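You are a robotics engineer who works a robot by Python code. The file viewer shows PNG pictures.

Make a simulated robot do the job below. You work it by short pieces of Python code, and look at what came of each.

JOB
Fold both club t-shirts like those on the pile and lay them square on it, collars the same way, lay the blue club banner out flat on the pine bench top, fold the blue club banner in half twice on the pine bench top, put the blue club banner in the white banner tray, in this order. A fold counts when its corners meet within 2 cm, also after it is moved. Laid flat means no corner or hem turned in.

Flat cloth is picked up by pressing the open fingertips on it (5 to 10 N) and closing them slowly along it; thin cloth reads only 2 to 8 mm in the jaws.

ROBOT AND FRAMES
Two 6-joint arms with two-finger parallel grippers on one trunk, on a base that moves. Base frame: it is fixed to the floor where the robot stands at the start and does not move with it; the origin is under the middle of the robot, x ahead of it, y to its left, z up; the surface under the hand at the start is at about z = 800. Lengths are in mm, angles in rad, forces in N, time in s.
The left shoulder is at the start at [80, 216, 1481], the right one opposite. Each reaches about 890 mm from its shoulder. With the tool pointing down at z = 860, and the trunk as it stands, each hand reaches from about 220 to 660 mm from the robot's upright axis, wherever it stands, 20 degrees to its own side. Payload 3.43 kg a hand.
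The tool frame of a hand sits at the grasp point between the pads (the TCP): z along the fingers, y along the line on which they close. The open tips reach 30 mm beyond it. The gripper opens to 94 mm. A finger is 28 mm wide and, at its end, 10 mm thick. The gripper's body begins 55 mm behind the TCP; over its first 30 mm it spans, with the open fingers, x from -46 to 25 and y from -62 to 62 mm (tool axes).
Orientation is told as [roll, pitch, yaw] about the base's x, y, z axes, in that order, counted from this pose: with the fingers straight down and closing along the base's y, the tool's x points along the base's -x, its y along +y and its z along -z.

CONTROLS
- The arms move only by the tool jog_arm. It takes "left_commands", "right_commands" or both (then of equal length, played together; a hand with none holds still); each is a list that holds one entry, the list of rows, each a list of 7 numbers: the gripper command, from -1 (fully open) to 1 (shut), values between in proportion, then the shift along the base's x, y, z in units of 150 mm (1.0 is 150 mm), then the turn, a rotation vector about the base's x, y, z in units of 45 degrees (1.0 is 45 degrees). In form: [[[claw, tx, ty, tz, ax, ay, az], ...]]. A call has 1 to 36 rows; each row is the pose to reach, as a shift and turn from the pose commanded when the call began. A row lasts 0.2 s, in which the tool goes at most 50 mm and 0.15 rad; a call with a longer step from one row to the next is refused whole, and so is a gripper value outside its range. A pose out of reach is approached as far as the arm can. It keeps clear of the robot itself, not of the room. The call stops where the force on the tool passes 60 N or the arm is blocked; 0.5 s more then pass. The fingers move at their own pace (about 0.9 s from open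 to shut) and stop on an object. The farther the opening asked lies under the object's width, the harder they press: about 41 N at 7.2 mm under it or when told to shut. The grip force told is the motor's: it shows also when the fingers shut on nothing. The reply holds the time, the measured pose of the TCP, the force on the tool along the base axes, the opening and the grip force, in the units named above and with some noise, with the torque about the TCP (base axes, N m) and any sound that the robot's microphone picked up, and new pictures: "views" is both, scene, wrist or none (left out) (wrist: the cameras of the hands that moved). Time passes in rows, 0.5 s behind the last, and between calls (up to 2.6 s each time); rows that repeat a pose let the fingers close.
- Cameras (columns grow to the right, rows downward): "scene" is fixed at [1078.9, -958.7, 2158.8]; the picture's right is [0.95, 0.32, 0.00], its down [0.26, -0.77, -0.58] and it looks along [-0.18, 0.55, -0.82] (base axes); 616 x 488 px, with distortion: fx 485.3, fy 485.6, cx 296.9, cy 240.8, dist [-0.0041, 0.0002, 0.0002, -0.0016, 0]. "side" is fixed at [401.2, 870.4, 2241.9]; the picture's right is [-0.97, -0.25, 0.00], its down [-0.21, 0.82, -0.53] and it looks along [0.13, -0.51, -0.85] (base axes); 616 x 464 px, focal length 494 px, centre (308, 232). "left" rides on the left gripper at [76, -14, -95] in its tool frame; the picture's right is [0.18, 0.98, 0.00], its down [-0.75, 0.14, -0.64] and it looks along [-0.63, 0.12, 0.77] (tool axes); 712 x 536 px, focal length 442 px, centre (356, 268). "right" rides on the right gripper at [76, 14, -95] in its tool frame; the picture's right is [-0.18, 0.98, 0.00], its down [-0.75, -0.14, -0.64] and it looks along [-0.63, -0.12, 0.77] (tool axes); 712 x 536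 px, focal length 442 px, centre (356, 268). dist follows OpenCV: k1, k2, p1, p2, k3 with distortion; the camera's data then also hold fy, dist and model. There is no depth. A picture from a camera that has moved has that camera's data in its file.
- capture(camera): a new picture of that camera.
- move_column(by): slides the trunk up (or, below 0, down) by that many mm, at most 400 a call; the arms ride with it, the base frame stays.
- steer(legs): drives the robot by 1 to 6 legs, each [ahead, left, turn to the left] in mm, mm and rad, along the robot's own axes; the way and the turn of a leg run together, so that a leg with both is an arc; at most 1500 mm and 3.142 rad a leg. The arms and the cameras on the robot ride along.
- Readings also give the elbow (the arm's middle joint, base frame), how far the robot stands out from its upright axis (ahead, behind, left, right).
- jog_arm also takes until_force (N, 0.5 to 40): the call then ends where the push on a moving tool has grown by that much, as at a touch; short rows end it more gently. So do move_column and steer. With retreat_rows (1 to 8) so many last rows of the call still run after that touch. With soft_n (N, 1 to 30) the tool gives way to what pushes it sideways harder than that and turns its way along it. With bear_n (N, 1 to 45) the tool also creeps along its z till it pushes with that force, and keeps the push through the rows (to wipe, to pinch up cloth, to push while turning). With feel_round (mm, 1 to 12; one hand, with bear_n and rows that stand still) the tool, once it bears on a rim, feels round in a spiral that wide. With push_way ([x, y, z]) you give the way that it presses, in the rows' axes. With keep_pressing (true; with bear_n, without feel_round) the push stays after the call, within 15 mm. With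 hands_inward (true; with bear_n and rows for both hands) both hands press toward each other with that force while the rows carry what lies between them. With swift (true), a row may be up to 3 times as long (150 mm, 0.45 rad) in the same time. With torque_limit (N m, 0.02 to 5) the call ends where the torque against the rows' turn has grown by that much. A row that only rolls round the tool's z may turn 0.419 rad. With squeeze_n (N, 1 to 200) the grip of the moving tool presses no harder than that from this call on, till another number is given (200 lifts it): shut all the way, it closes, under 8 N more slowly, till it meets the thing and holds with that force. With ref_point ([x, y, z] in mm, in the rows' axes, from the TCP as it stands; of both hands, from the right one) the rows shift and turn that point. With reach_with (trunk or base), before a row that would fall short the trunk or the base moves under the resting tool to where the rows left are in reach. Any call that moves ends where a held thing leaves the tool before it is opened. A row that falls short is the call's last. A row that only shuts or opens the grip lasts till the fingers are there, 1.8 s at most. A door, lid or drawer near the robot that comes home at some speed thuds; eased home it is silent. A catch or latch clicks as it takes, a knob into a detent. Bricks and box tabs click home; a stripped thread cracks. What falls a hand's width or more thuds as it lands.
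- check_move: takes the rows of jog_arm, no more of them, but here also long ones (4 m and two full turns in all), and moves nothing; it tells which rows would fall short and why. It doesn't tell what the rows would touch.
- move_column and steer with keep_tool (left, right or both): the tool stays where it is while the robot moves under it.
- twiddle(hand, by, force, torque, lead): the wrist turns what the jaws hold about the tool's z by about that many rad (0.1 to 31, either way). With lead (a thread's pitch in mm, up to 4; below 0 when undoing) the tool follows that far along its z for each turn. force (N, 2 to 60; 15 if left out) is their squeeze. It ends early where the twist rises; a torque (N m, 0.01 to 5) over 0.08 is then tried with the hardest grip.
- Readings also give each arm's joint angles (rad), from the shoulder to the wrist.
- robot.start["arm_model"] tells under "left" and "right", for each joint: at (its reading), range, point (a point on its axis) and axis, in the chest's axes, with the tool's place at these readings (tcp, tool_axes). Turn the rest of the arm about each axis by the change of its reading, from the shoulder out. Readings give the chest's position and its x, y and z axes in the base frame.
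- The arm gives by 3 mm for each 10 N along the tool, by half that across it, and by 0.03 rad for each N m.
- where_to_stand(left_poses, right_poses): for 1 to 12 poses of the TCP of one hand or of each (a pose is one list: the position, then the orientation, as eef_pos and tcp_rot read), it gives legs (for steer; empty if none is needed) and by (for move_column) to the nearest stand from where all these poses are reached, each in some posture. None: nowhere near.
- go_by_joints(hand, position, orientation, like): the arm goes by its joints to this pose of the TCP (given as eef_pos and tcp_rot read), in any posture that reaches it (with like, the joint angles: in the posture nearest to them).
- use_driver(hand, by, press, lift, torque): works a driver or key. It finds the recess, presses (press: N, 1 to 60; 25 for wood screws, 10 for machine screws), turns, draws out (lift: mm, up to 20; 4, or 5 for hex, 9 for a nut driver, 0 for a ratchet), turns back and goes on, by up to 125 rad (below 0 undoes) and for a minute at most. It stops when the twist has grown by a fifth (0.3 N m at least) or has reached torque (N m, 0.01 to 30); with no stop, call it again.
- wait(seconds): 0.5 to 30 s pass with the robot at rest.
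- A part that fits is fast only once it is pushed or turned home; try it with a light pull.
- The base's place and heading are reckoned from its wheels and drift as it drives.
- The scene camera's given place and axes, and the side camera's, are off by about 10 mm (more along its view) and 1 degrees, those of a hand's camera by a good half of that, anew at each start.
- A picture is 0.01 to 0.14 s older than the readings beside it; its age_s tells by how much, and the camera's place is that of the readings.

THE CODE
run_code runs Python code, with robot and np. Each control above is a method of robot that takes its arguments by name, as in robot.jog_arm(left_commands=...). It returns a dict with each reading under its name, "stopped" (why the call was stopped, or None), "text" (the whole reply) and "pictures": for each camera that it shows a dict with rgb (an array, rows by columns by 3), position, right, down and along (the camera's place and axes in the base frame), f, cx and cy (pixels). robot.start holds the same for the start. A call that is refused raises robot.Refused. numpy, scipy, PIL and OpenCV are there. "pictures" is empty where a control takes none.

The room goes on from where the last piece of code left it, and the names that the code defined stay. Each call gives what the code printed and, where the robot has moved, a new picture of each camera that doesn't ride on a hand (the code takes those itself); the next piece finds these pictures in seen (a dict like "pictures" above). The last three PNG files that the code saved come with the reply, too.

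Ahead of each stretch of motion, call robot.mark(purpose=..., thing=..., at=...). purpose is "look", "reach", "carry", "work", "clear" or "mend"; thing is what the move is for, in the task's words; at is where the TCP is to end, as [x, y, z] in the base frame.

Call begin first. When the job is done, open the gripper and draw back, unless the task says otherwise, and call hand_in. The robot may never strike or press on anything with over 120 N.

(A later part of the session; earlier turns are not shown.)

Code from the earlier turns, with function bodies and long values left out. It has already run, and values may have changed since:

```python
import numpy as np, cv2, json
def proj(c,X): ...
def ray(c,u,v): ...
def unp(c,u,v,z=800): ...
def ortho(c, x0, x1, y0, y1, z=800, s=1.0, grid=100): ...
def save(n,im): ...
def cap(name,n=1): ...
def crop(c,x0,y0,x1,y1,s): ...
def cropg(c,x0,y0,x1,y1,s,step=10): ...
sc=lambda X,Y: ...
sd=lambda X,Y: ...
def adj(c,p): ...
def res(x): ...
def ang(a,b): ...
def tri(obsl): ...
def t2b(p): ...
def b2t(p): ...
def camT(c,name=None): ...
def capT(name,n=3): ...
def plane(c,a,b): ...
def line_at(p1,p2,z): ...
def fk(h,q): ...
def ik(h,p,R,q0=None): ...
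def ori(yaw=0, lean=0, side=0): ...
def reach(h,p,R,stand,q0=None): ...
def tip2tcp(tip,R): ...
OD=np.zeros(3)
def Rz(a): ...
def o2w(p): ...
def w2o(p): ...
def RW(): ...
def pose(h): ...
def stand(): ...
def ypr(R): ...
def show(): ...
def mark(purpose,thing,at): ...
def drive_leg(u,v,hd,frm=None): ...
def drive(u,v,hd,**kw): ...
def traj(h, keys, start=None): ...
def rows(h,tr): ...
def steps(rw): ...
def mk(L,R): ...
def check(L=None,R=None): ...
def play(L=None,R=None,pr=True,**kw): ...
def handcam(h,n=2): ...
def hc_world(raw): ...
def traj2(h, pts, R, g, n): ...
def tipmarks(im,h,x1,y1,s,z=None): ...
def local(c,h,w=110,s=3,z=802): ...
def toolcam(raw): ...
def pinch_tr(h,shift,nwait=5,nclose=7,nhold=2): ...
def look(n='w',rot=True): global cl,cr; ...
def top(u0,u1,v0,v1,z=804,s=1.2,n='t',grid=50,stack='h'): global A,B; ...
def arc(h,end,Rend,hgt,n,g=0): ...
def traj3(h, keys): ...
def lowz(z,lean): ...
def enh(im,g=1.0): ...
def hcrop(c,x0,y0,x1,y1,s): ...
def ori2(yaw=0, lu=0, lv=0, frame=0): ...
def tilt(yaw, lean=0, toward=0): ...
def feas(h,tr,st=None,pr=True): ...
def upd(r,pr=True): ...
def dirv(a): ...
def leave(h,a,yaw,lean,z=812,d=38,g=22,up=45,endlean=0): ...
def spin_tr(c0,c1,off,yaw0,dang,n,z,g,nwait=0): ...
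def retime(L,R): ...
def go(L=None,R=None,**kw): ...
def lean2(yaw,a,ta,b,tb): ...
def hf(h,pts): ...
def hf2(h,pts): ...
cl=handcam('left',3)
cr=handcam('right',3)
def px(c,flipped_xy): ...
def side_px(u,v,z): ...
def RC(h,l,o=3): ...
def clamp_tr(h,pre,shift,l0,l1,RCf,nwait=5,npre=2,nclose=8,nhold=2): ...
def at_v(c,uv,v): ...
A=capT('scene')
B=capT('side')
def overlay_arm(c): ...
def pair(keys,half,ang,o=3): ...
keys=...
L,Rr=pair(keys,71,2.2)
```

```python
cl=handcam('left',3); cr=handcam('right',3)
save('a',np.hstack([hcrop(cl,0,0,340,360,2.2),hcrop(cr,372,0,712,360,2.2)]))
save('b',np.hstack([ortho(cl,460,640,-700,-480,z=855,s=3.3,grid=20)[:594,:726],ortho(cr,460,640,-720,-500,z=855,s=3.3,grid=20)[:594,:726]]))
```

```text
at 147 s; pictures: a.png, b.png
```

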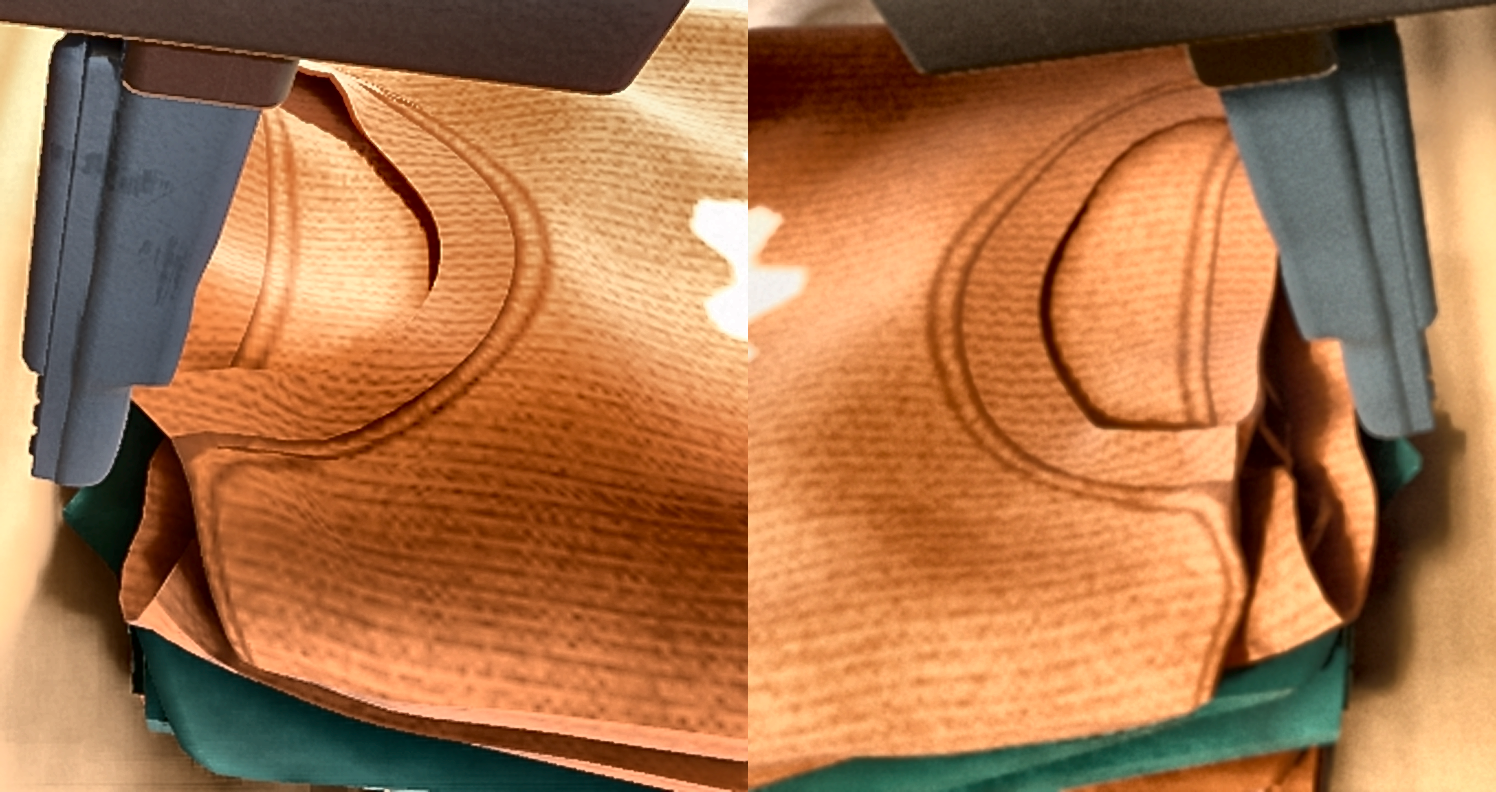

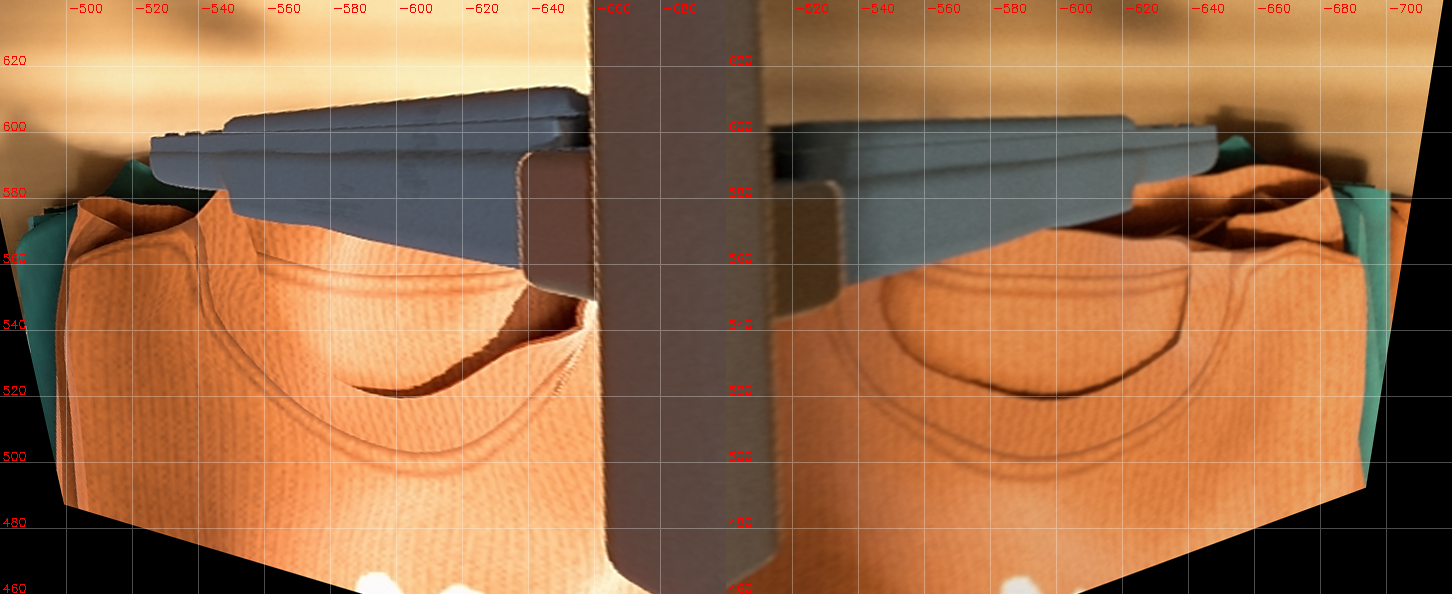

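```python
Rq=lean2(92,2,-88,0,180)
mark('mend','orange club t-shirt',(556,-670,878))
go(None,traj3('right',[(3,(560,-670,876),Rq,28),(5,(557,-670,848),Rq,28),(6,(556,-670,847),Rq,28),(9,(549,-670,847),Rq,12),(10,(546,-670,847),Rq,0),(12,(545,-670,847.5),Rq,0),(14,(549,-670,862),Rq,0)]))
look(); save('a',hcrop(cr,250,0,650,360,2.2))
```

```text
left tip [ 612.4 -517.5  899.1] ori [-87.8   3.   -0.1] gap 30.7 grip 0.1 F [ 2.4 -2.8 -0.3] q [-0.32  0.42  0.    1.12  0.05 -1.52 -1.21]
right tip [ 548.6 -670.3  862.1] ori [92.   1.9 -0.3] gap 2.6 grip 14.9 F [ 1.7 -0.2 -1.6] q [-0.25  0.2   0.    1.33  0.03 -1.52 -1.37]
t 149.8 stand [  58.9 -562.1   -0.4 1495.4] stopped None
at 150 s; pictures: scene, side, w.png, a.png
```

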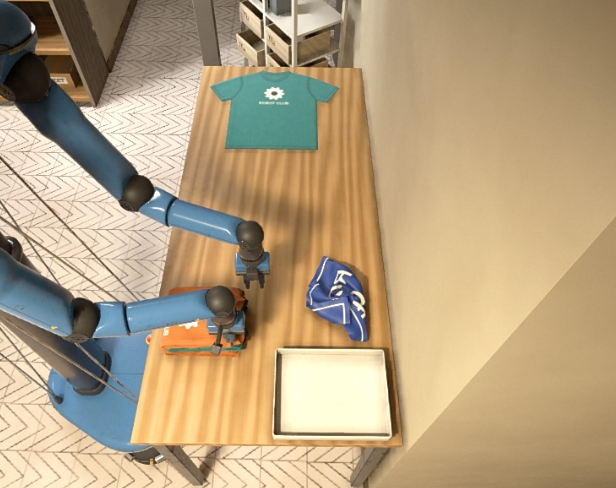

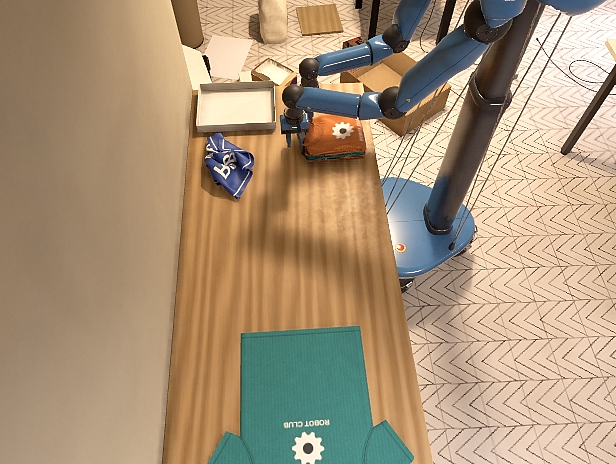

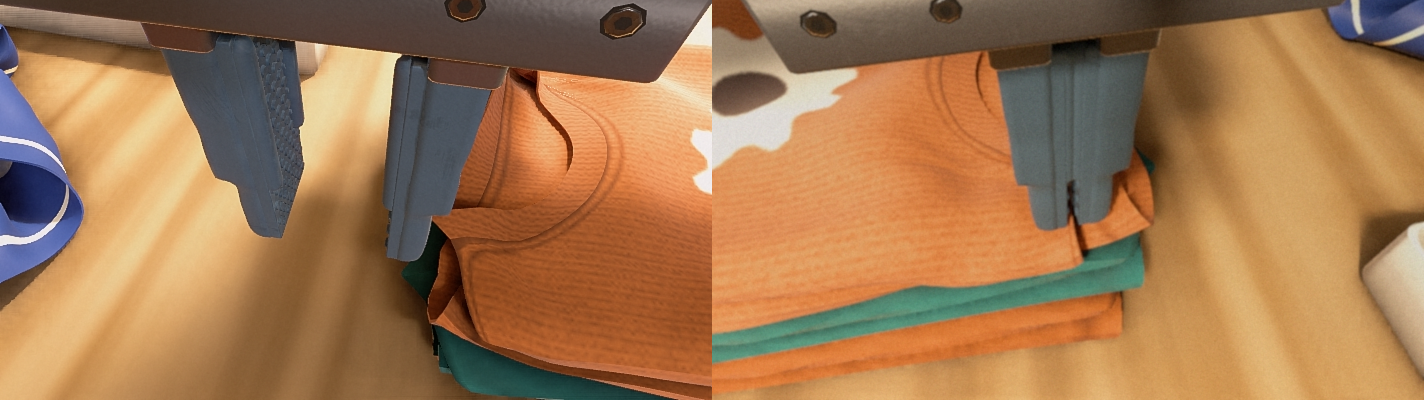

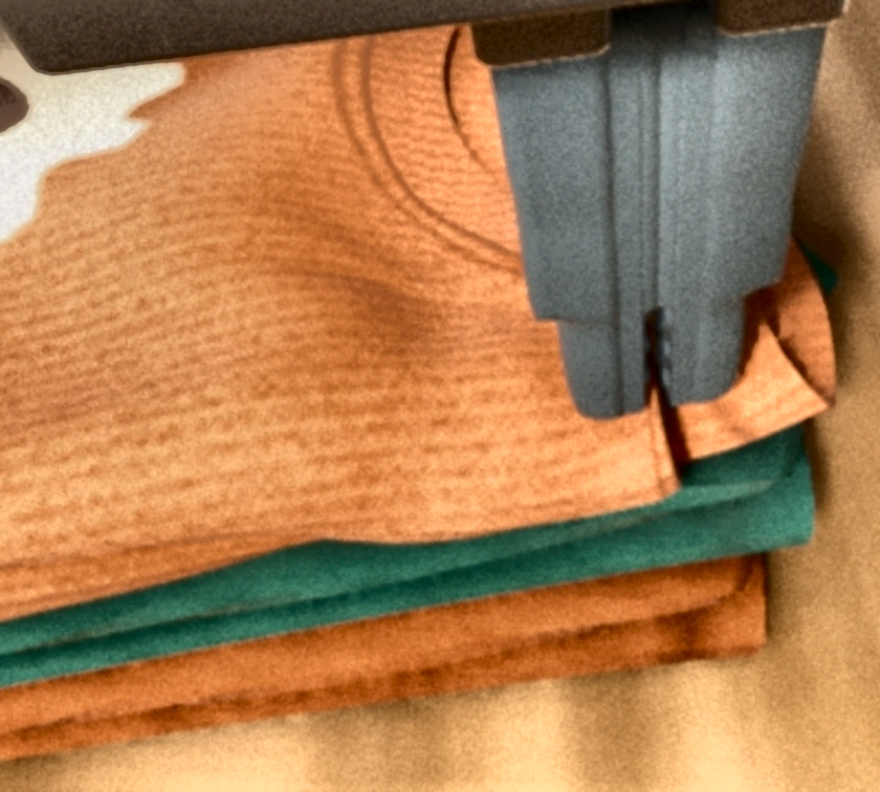

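```python
Rq2=lean2(92,2,-88,-12,180)
go(None,traj3('right',[(2,(556,-669,876),Rq,0),(5,(571,-667,860),Rq2,0),(6,(572,-667,856),Rq2,0),(7,(573,-667,855),Rq2,20),(10,(598,-667,855),Rq,20),(13,(616,-662,900),Rq,30)]))
cl=handcam('left',3); cr=handcam('right',3)
save('a',np.hstack([hcrop(cl,0,0,340,360,2.0),hcrop(cr,372,0,712,360,2.0)]))
save('b',np.hstack([ortho(cl,460,640,-700,-480,z=855,s=3.3,grid=20)[:594,:726],ortho(cr,460,640,-720,-500,z=855,s=3.3,grid=20)[:594,:726]]))
```

```text
left tip [ 612.4 -517.5  899. ] ori [-87.8   3.   -0.1] gap 30.7 grip 0.0 F [ 2.  -2.9 -0.3] q [-0.32  0.42  0.    1.12  0.05 -1.52 -1.21]
right tip [ 616.9 -661.7  900. ] ori [92.   1.9 -0.1] gap 29.4 grip 0.0 F [ 1.  -0.  -1.2] q [-0.23  0.4   0.    1.15  0.03 -1.55 -1.38]
t 152.9 stand [  59.  -562.    -0.4 1495.5] stopped None
at 153 s; pictures: scene, side, a.png, b.png
```

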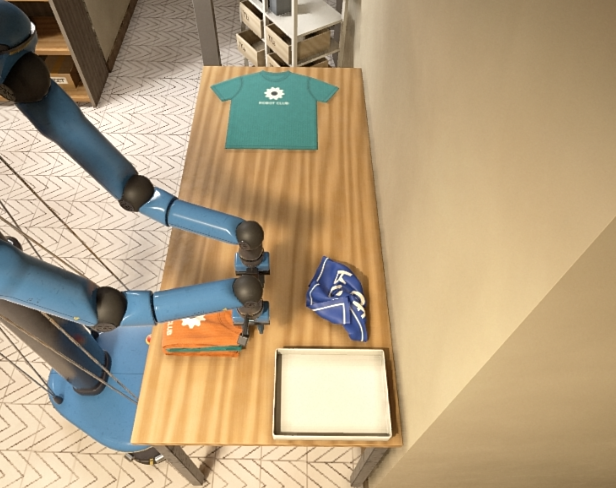

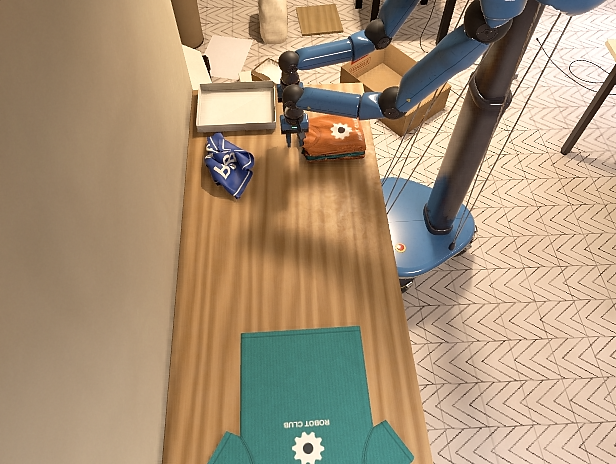

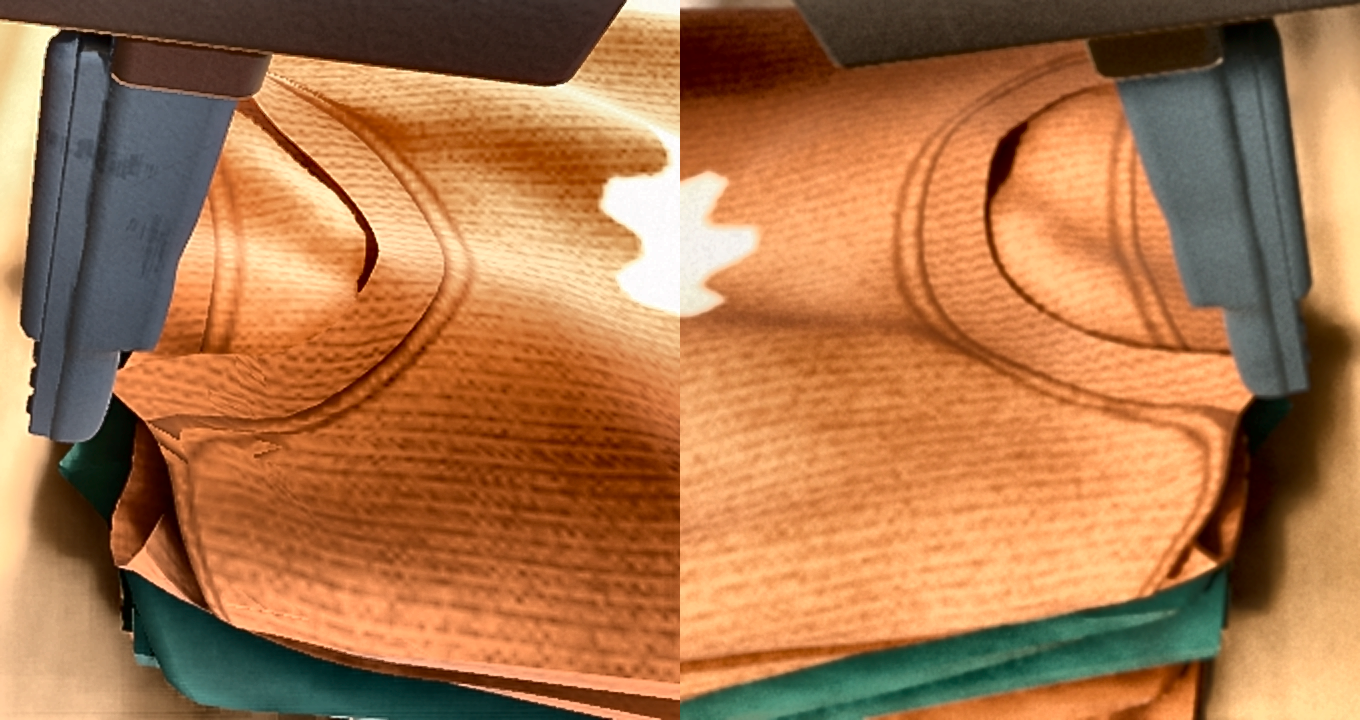

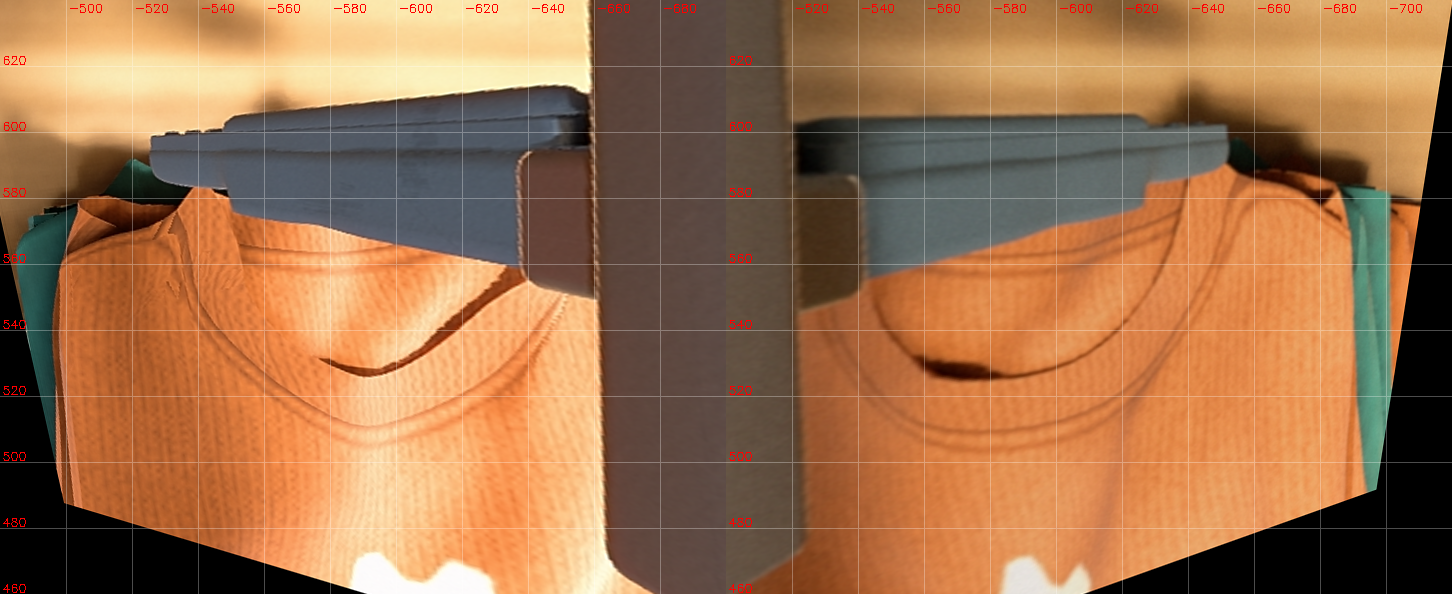

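```python
mark('reach','teal club t-shirt',(722,615,833))
drive(130,270,0)
go(traj3('left',[(7,(722,614,895),tilt(-90),40)]),traj3('right',[(7,(722,168,895),tilt(90),40)]),pr=False)
upd(robot.move_column(by=-75)); show()
look(); top(280,680,-780,-420,z=860,s=2)
save('a',np.hstack([local(cl,'left',w=80,s=4,z=803),local(cr,'right',w=80,s=4,z=803)]))
```

```text
left tip [722.  615.5 820.8] ori [-90.2  -0.1  -0.2] gap 39.6 grip 0.1 F [ 3.1 -1.2  0.1] q [ 0.26  0.51  0.    0.97 -0.   -1.48 -1.82]
right tip [720.8 168.  820.6] ori [90.2  0.1  0.1] gap 38.6 grip 0.1 F [ 1.2  0.4 -0.1] q [-0.23  0.52  0.    0.95  0.   -1.47 -1.36]
t 161.8 stand [ 129.1  273.7   -0.9 1420.6] stopped None
at 162 s; pictures: scene, side, w.png, t.png, a.png
```

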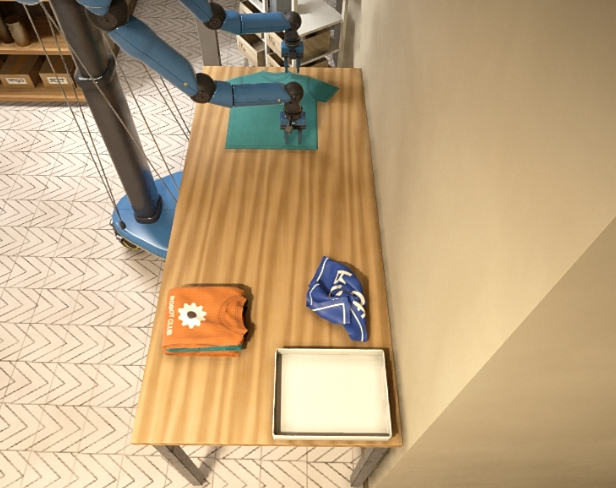

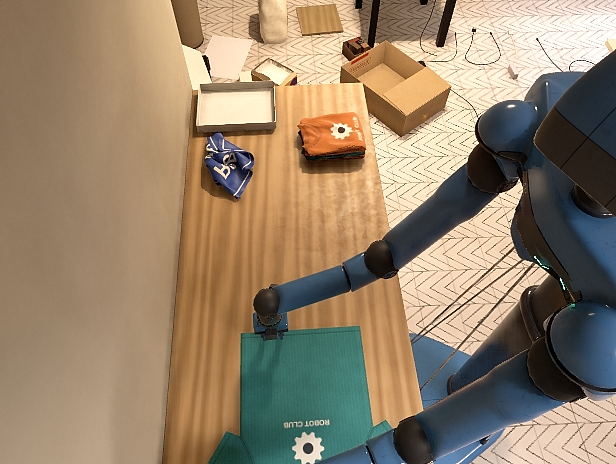

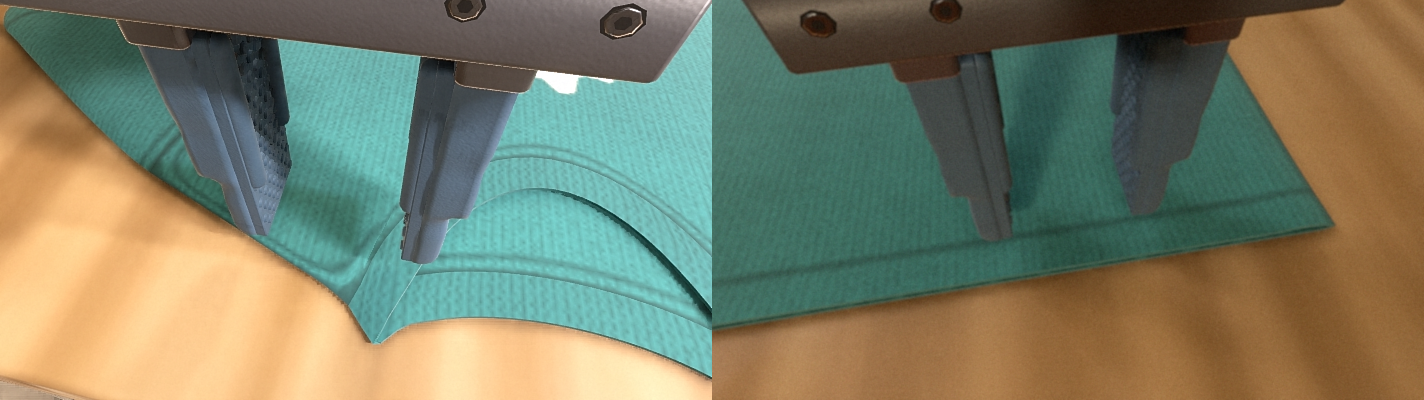

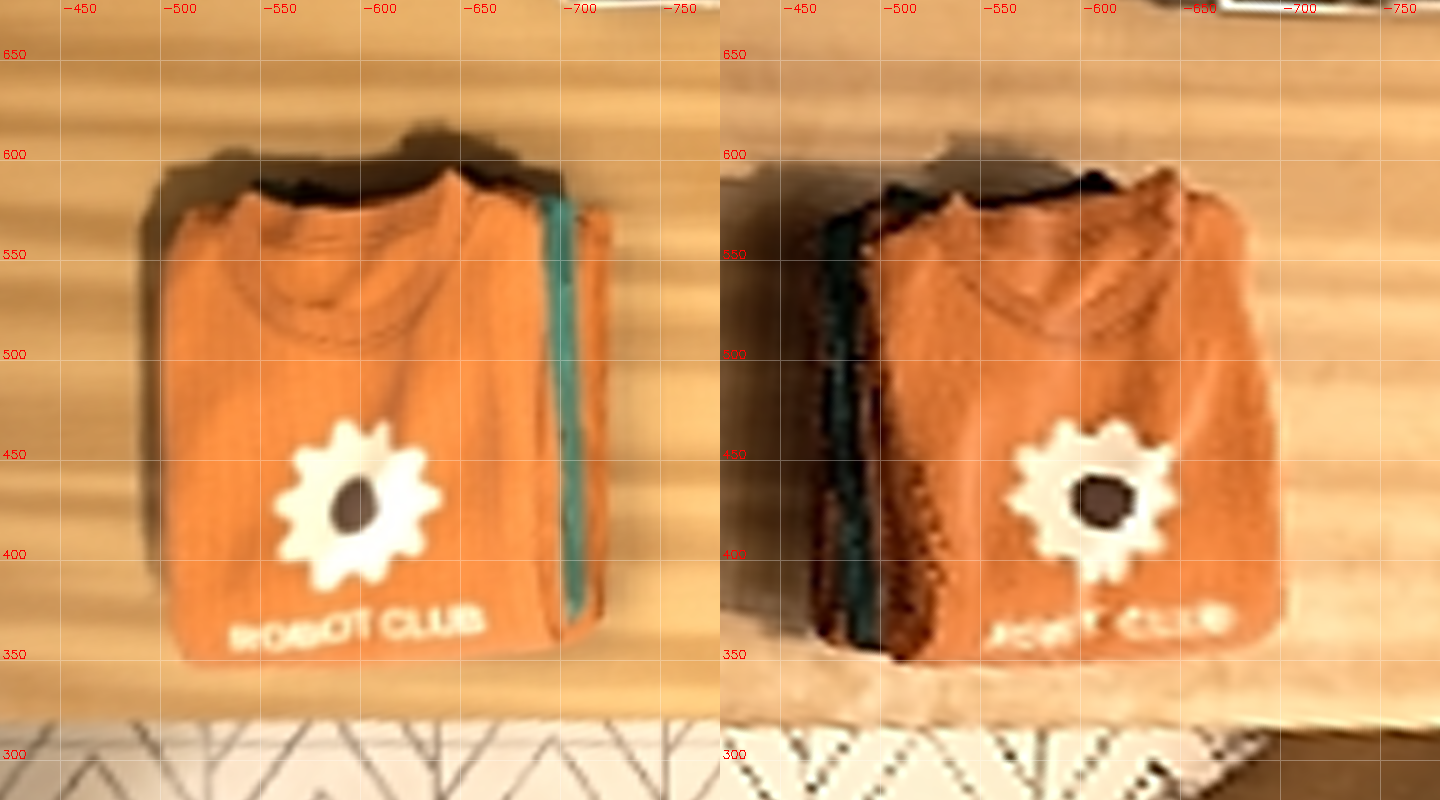

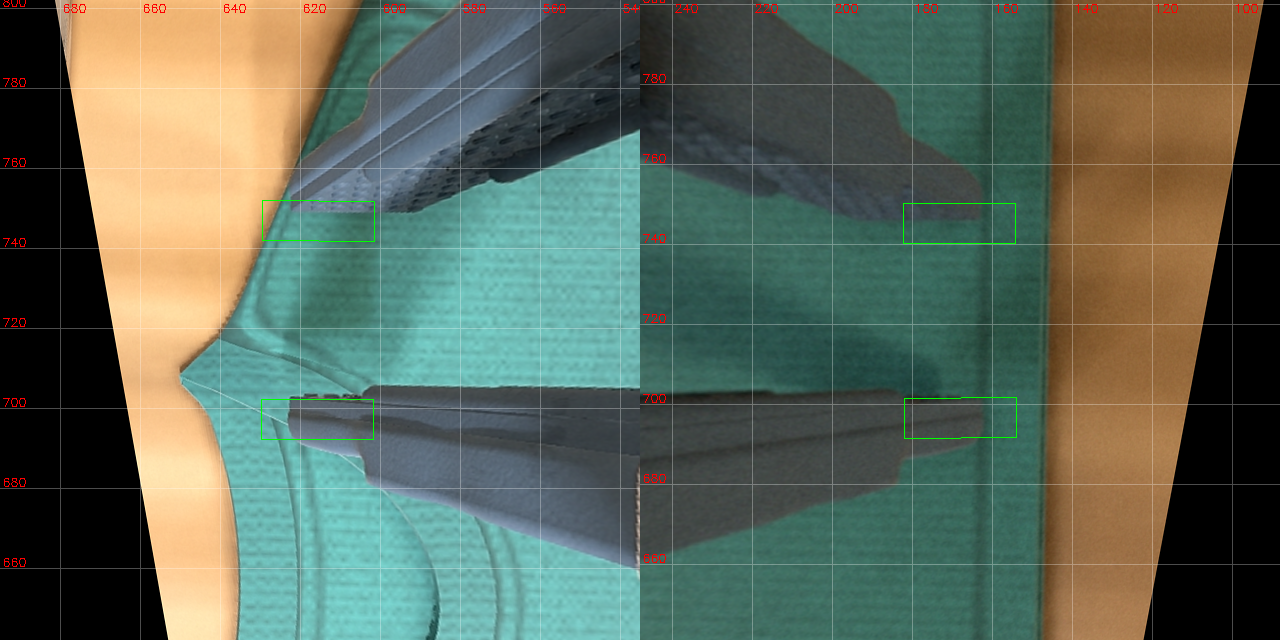

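```python
def register(seen_pts,true_pts,rot=True):
    a=np.array(seen_pts,float)[:,:2]; b=np.array(true_pts,float)[:,:2]; am,bm=a.mean(0),b.mean(0); th=0
    if rot and len(a)>1:
        H=(a-am).T@(b-bm); th=np.arctan2(H[0,1]-H[1,0],H[0,0]+H[1,1])
    Q=Rz(th)[:2,:2]; t=bm-Q@am
    OD[:2]=Q@OD[:2]+t; OD[2]+=th
    print('turn',np.degrees(th).round(2),'shift',(bm-am).round(1),'resid',((a@Q.T+t)-b).round(1).tolist())
p1=unp(cl,*px(None,(374,343)),803); p2=unp(cr,*px(None,(622,226)),803); print(p1,p2)
register([p1,p2],[(688.3,651),(813.5,151.3)])
show()
play(traj3('left',[(3,(723,613,807),tilt(-90),None)]),traj3('right',[(3,(723,166,807),tilt(90),None)]),pr=False)
look('w0')
play(pinch_tr('left',(0,3,0),nwait=4,nclose=6),pinch_tr('right',(0,3,0),nwait=4,nclose=6),bear_n=8)
look(); top(330,950,100,700)
```

```text
[707.80955938 650.05938215 803.        ] [817.68098882 144.90220242 803.        ]
turn 1.8 shift [-11.8   3.7] resid [[-0.2, 0.9], [0.2, -0.9]]
left tip [703.3 617.7 820.8] ori [-88.4  -0.1  -0.2] gap 39.6 grip 0.1 F [ 3.1 -1.1  0.1] q [ 0.26  0.51  0.    0.97 -0.   -1.48 -1.82]
right tip [716.1 170.5 820.6] ori [92.   0.1  0.1] gap 38.6 grip 0.1 F [ 1.2  0.4 -0.1] q [-0.23  0.52  0.    0.95  0.   -1.47 -1.36]
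t 161.8 stand [ 121.4  257.6    0.9 1420.6] stopped None
  | left_mean force: [2.12, -2.61, 7.68] | right_mean force: [1.25, -1.08, 8.41]
left tip [722.3 614.7 802.2] ori [-89.6   0.1   0.3] gap 4.0 grip 13.3 F [ 0.9 -2.1  8.3] q [ 0.25  0.61  0.    0.74  0.   -1.34 -1.83]
right tip [723.9 168.6 802.7] ori [89.5 -0.3  0. ] gap 3.6 grip 40.7 F [ 1.  -1.6  8. ] q [-0.23  0.58  0.    0.78 -0.   -1.37 -1.32]
t 172.5 stand [ 121.4  257.5    0.9 1420.6] stopped None
at 173 s; pictures: scene, side, w0.png, w.png, t.png
```

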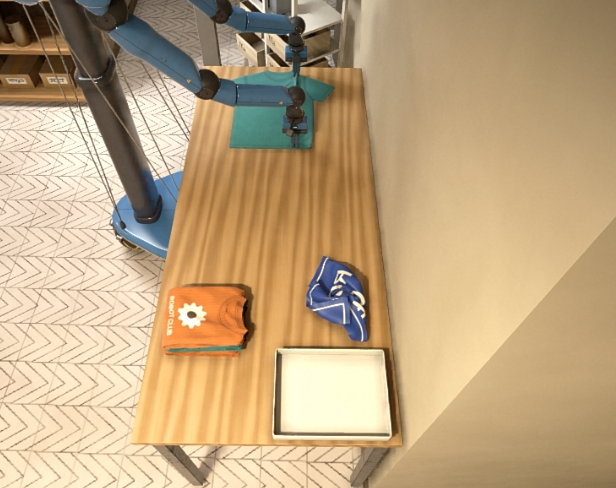

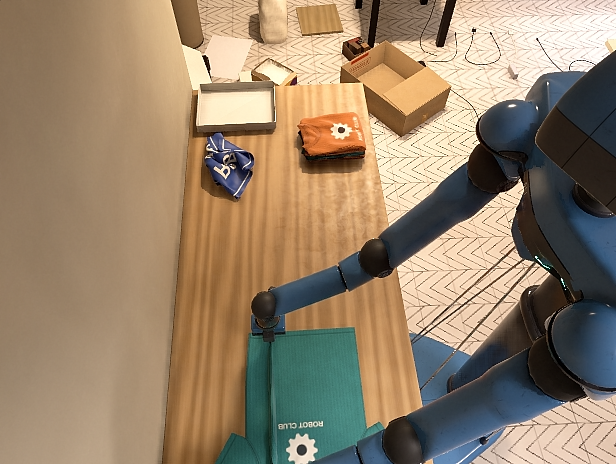

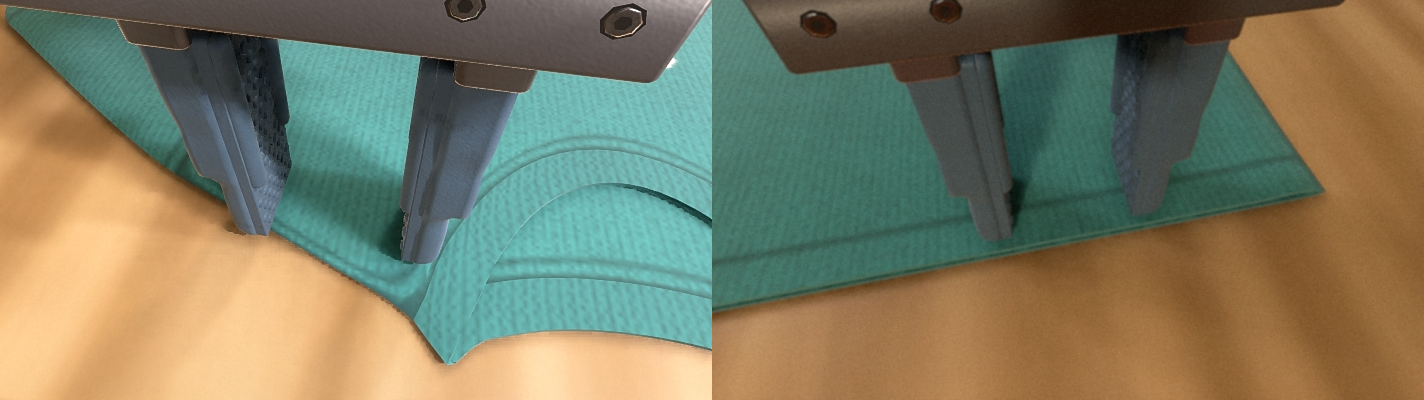

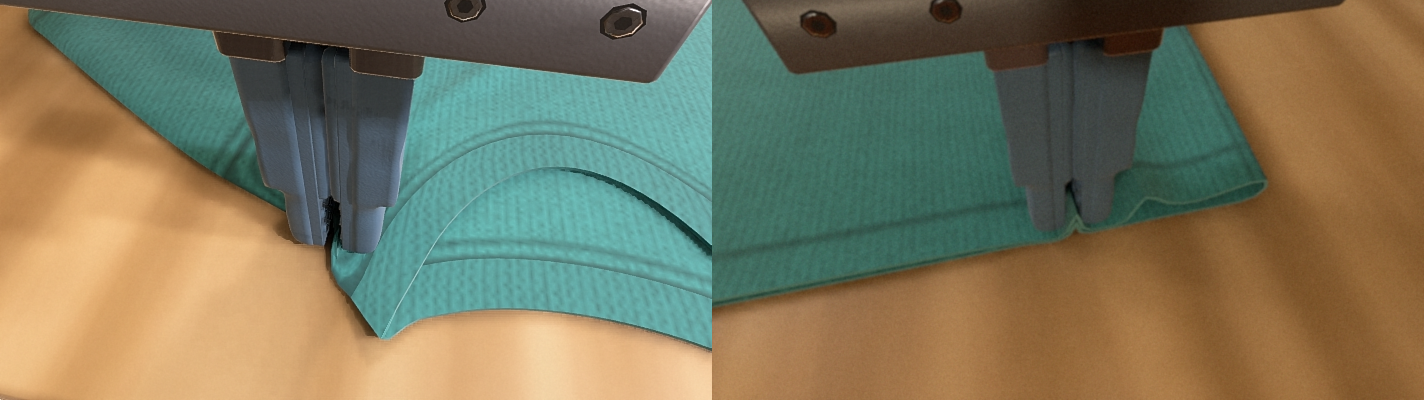

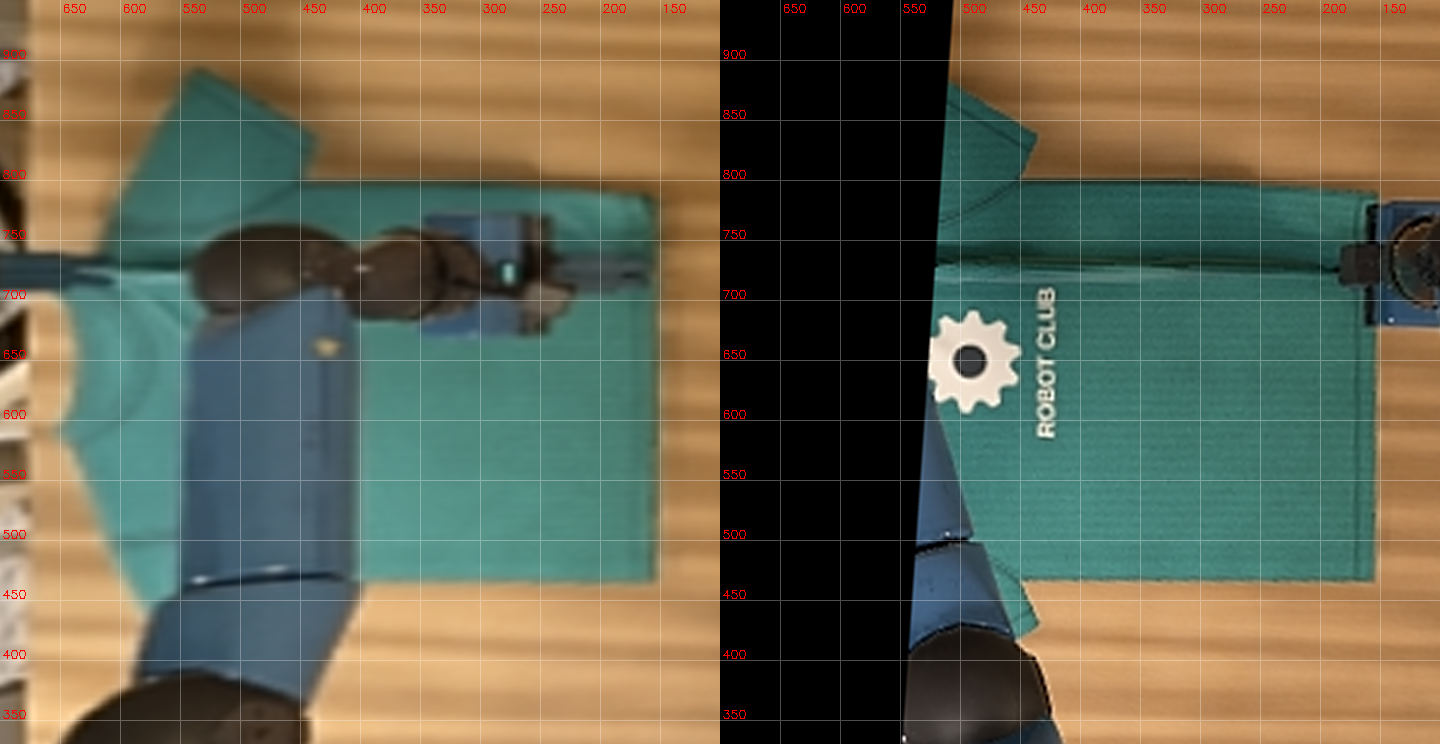

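```python
keys=[(2,(726,391,825),2,0),(8,(790,345,1000),30,0),(14,(868,290,1178),60,0)]
def pair(keys,half,ang,o=3):
    out={}
    for h,sg in(('left',1),('right',-1)):
        yaw,ta=(-90+ang,90+ang) if sg>0 else (90+ang,-90+ang)
        out[h]=traj3(h,[(n,np.array(p,float)+sg*half*dirv(90+ang),lean2(yaw,o,ta,l,180+ang),g) for n,p,l,g in keys])
    return out['left'],out['right']
L,Rr=pair(keys,222.3,0,o=0)
mark('work','teal club t-shirt',(842,512,1193))
go(L,Rr)
look()
A=capT('scene'); B=capT('side')
save('b',np.hstack([hcrop(A,200,0,400,200,3.5)[::-1,::-1],hcrop(B,110,264,310,464,3.5)[::-1,::-1]]))
```

```text
left tip [ 868.6  512.2 1176. ] ori [-90.   -0.   59.8] gap 4.0 grip 12.1 F [2.  0.5 1. ] q [ 0.07  0.48  0.    1.8   0.07 -1.24 -1.64]
right tip [ 868.4   67.5 1175.3] ori [ 90.4  -0.1 -59.9] gap 3.6 grip 40.8 F [0.7 0.1 0.5] q [-0.04  0.46  0.    1.83 -0.04 -1.24 -1.54]
t 175.8 stand [ 121.4  257.5    0.9 1420.6] stopped None
at 176 s; pictures: scene, side, w.png, b.png
```

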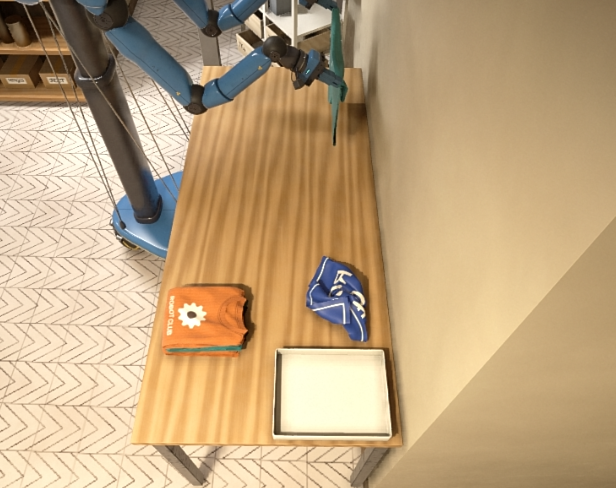

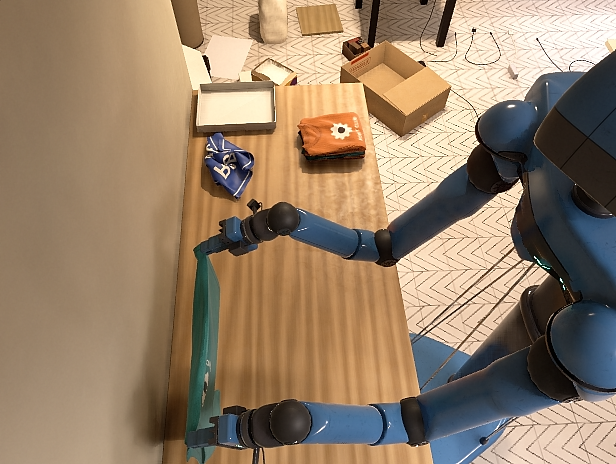

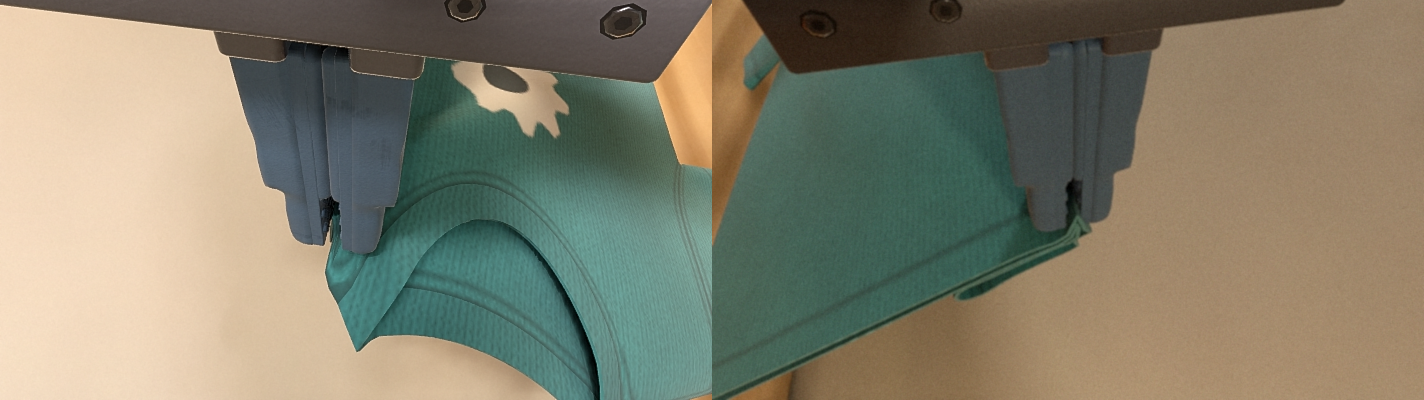

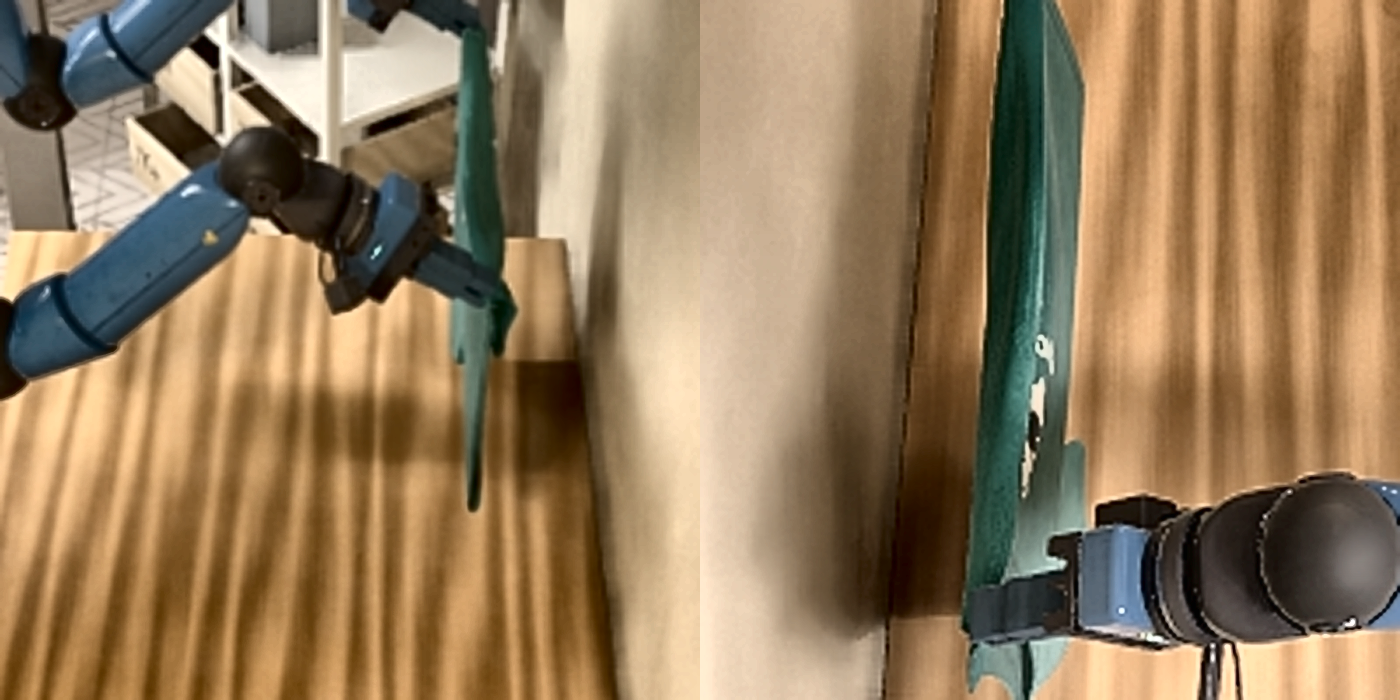

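```python
mark('work','teal club t-shirt',(476,121,835))
drive(133,-110,0); show()
keys=[(3,(845,-86,1148),56,0),(7,(760,-98,1068),50,0),(11,(660,-101,972),45,0),(15,(565,-101,878),42,0),(19,(497,-101,814),40,0)]
L,Rr=pair(keys,222.6,0,o=0)
go(L,Rr)
look(); top(400,950,-420,230)
```

```text
left tip [ 881.5  132.2 1174.5] ori [-91.4   0.1  59.8] gap 4.0 grip 12.5 F [ 2.2 -0.5  0.6] q [ 0.07  0.48  0.    1.8   0.07 -1.24 -1.64]
right tip [ 869.9 -312.2 1175.7] ori [ 88.9  -0.2 -60. ] gap 3.6 grip 40.9 F [ 0.7 -0.3  0.2] q [-0.04  0.46  0.    1.83 -0.04 -1.24 -1.54]
t 178.8 stand [ 129.4 -106.4   -0.6 1420.6] stopped None
left tip [496.8 119.1 814.9] ori [-90.   -0.   40.1] gap 4.0 grip 12.5 F [ 1.4 -0.8  1.4] q [ 0.1  -0.59  0.    1.95  0.09 -0.66 -1.7 ]
right tip [ 497.4 -326.6  813.8] ori [ 89.9   0.1 -40.2] gap 3.6 grip 41.2 F [-0.2  1.   1.3] q [ 0.01 -0.57  0.    1.93  0.03 -0.66 -1.61]
t 183.4 stand [ 129.5 -106.5   -0.6 1420.6] stopped None
at 183 s; pictures: scene, side, w.png, t.png
```

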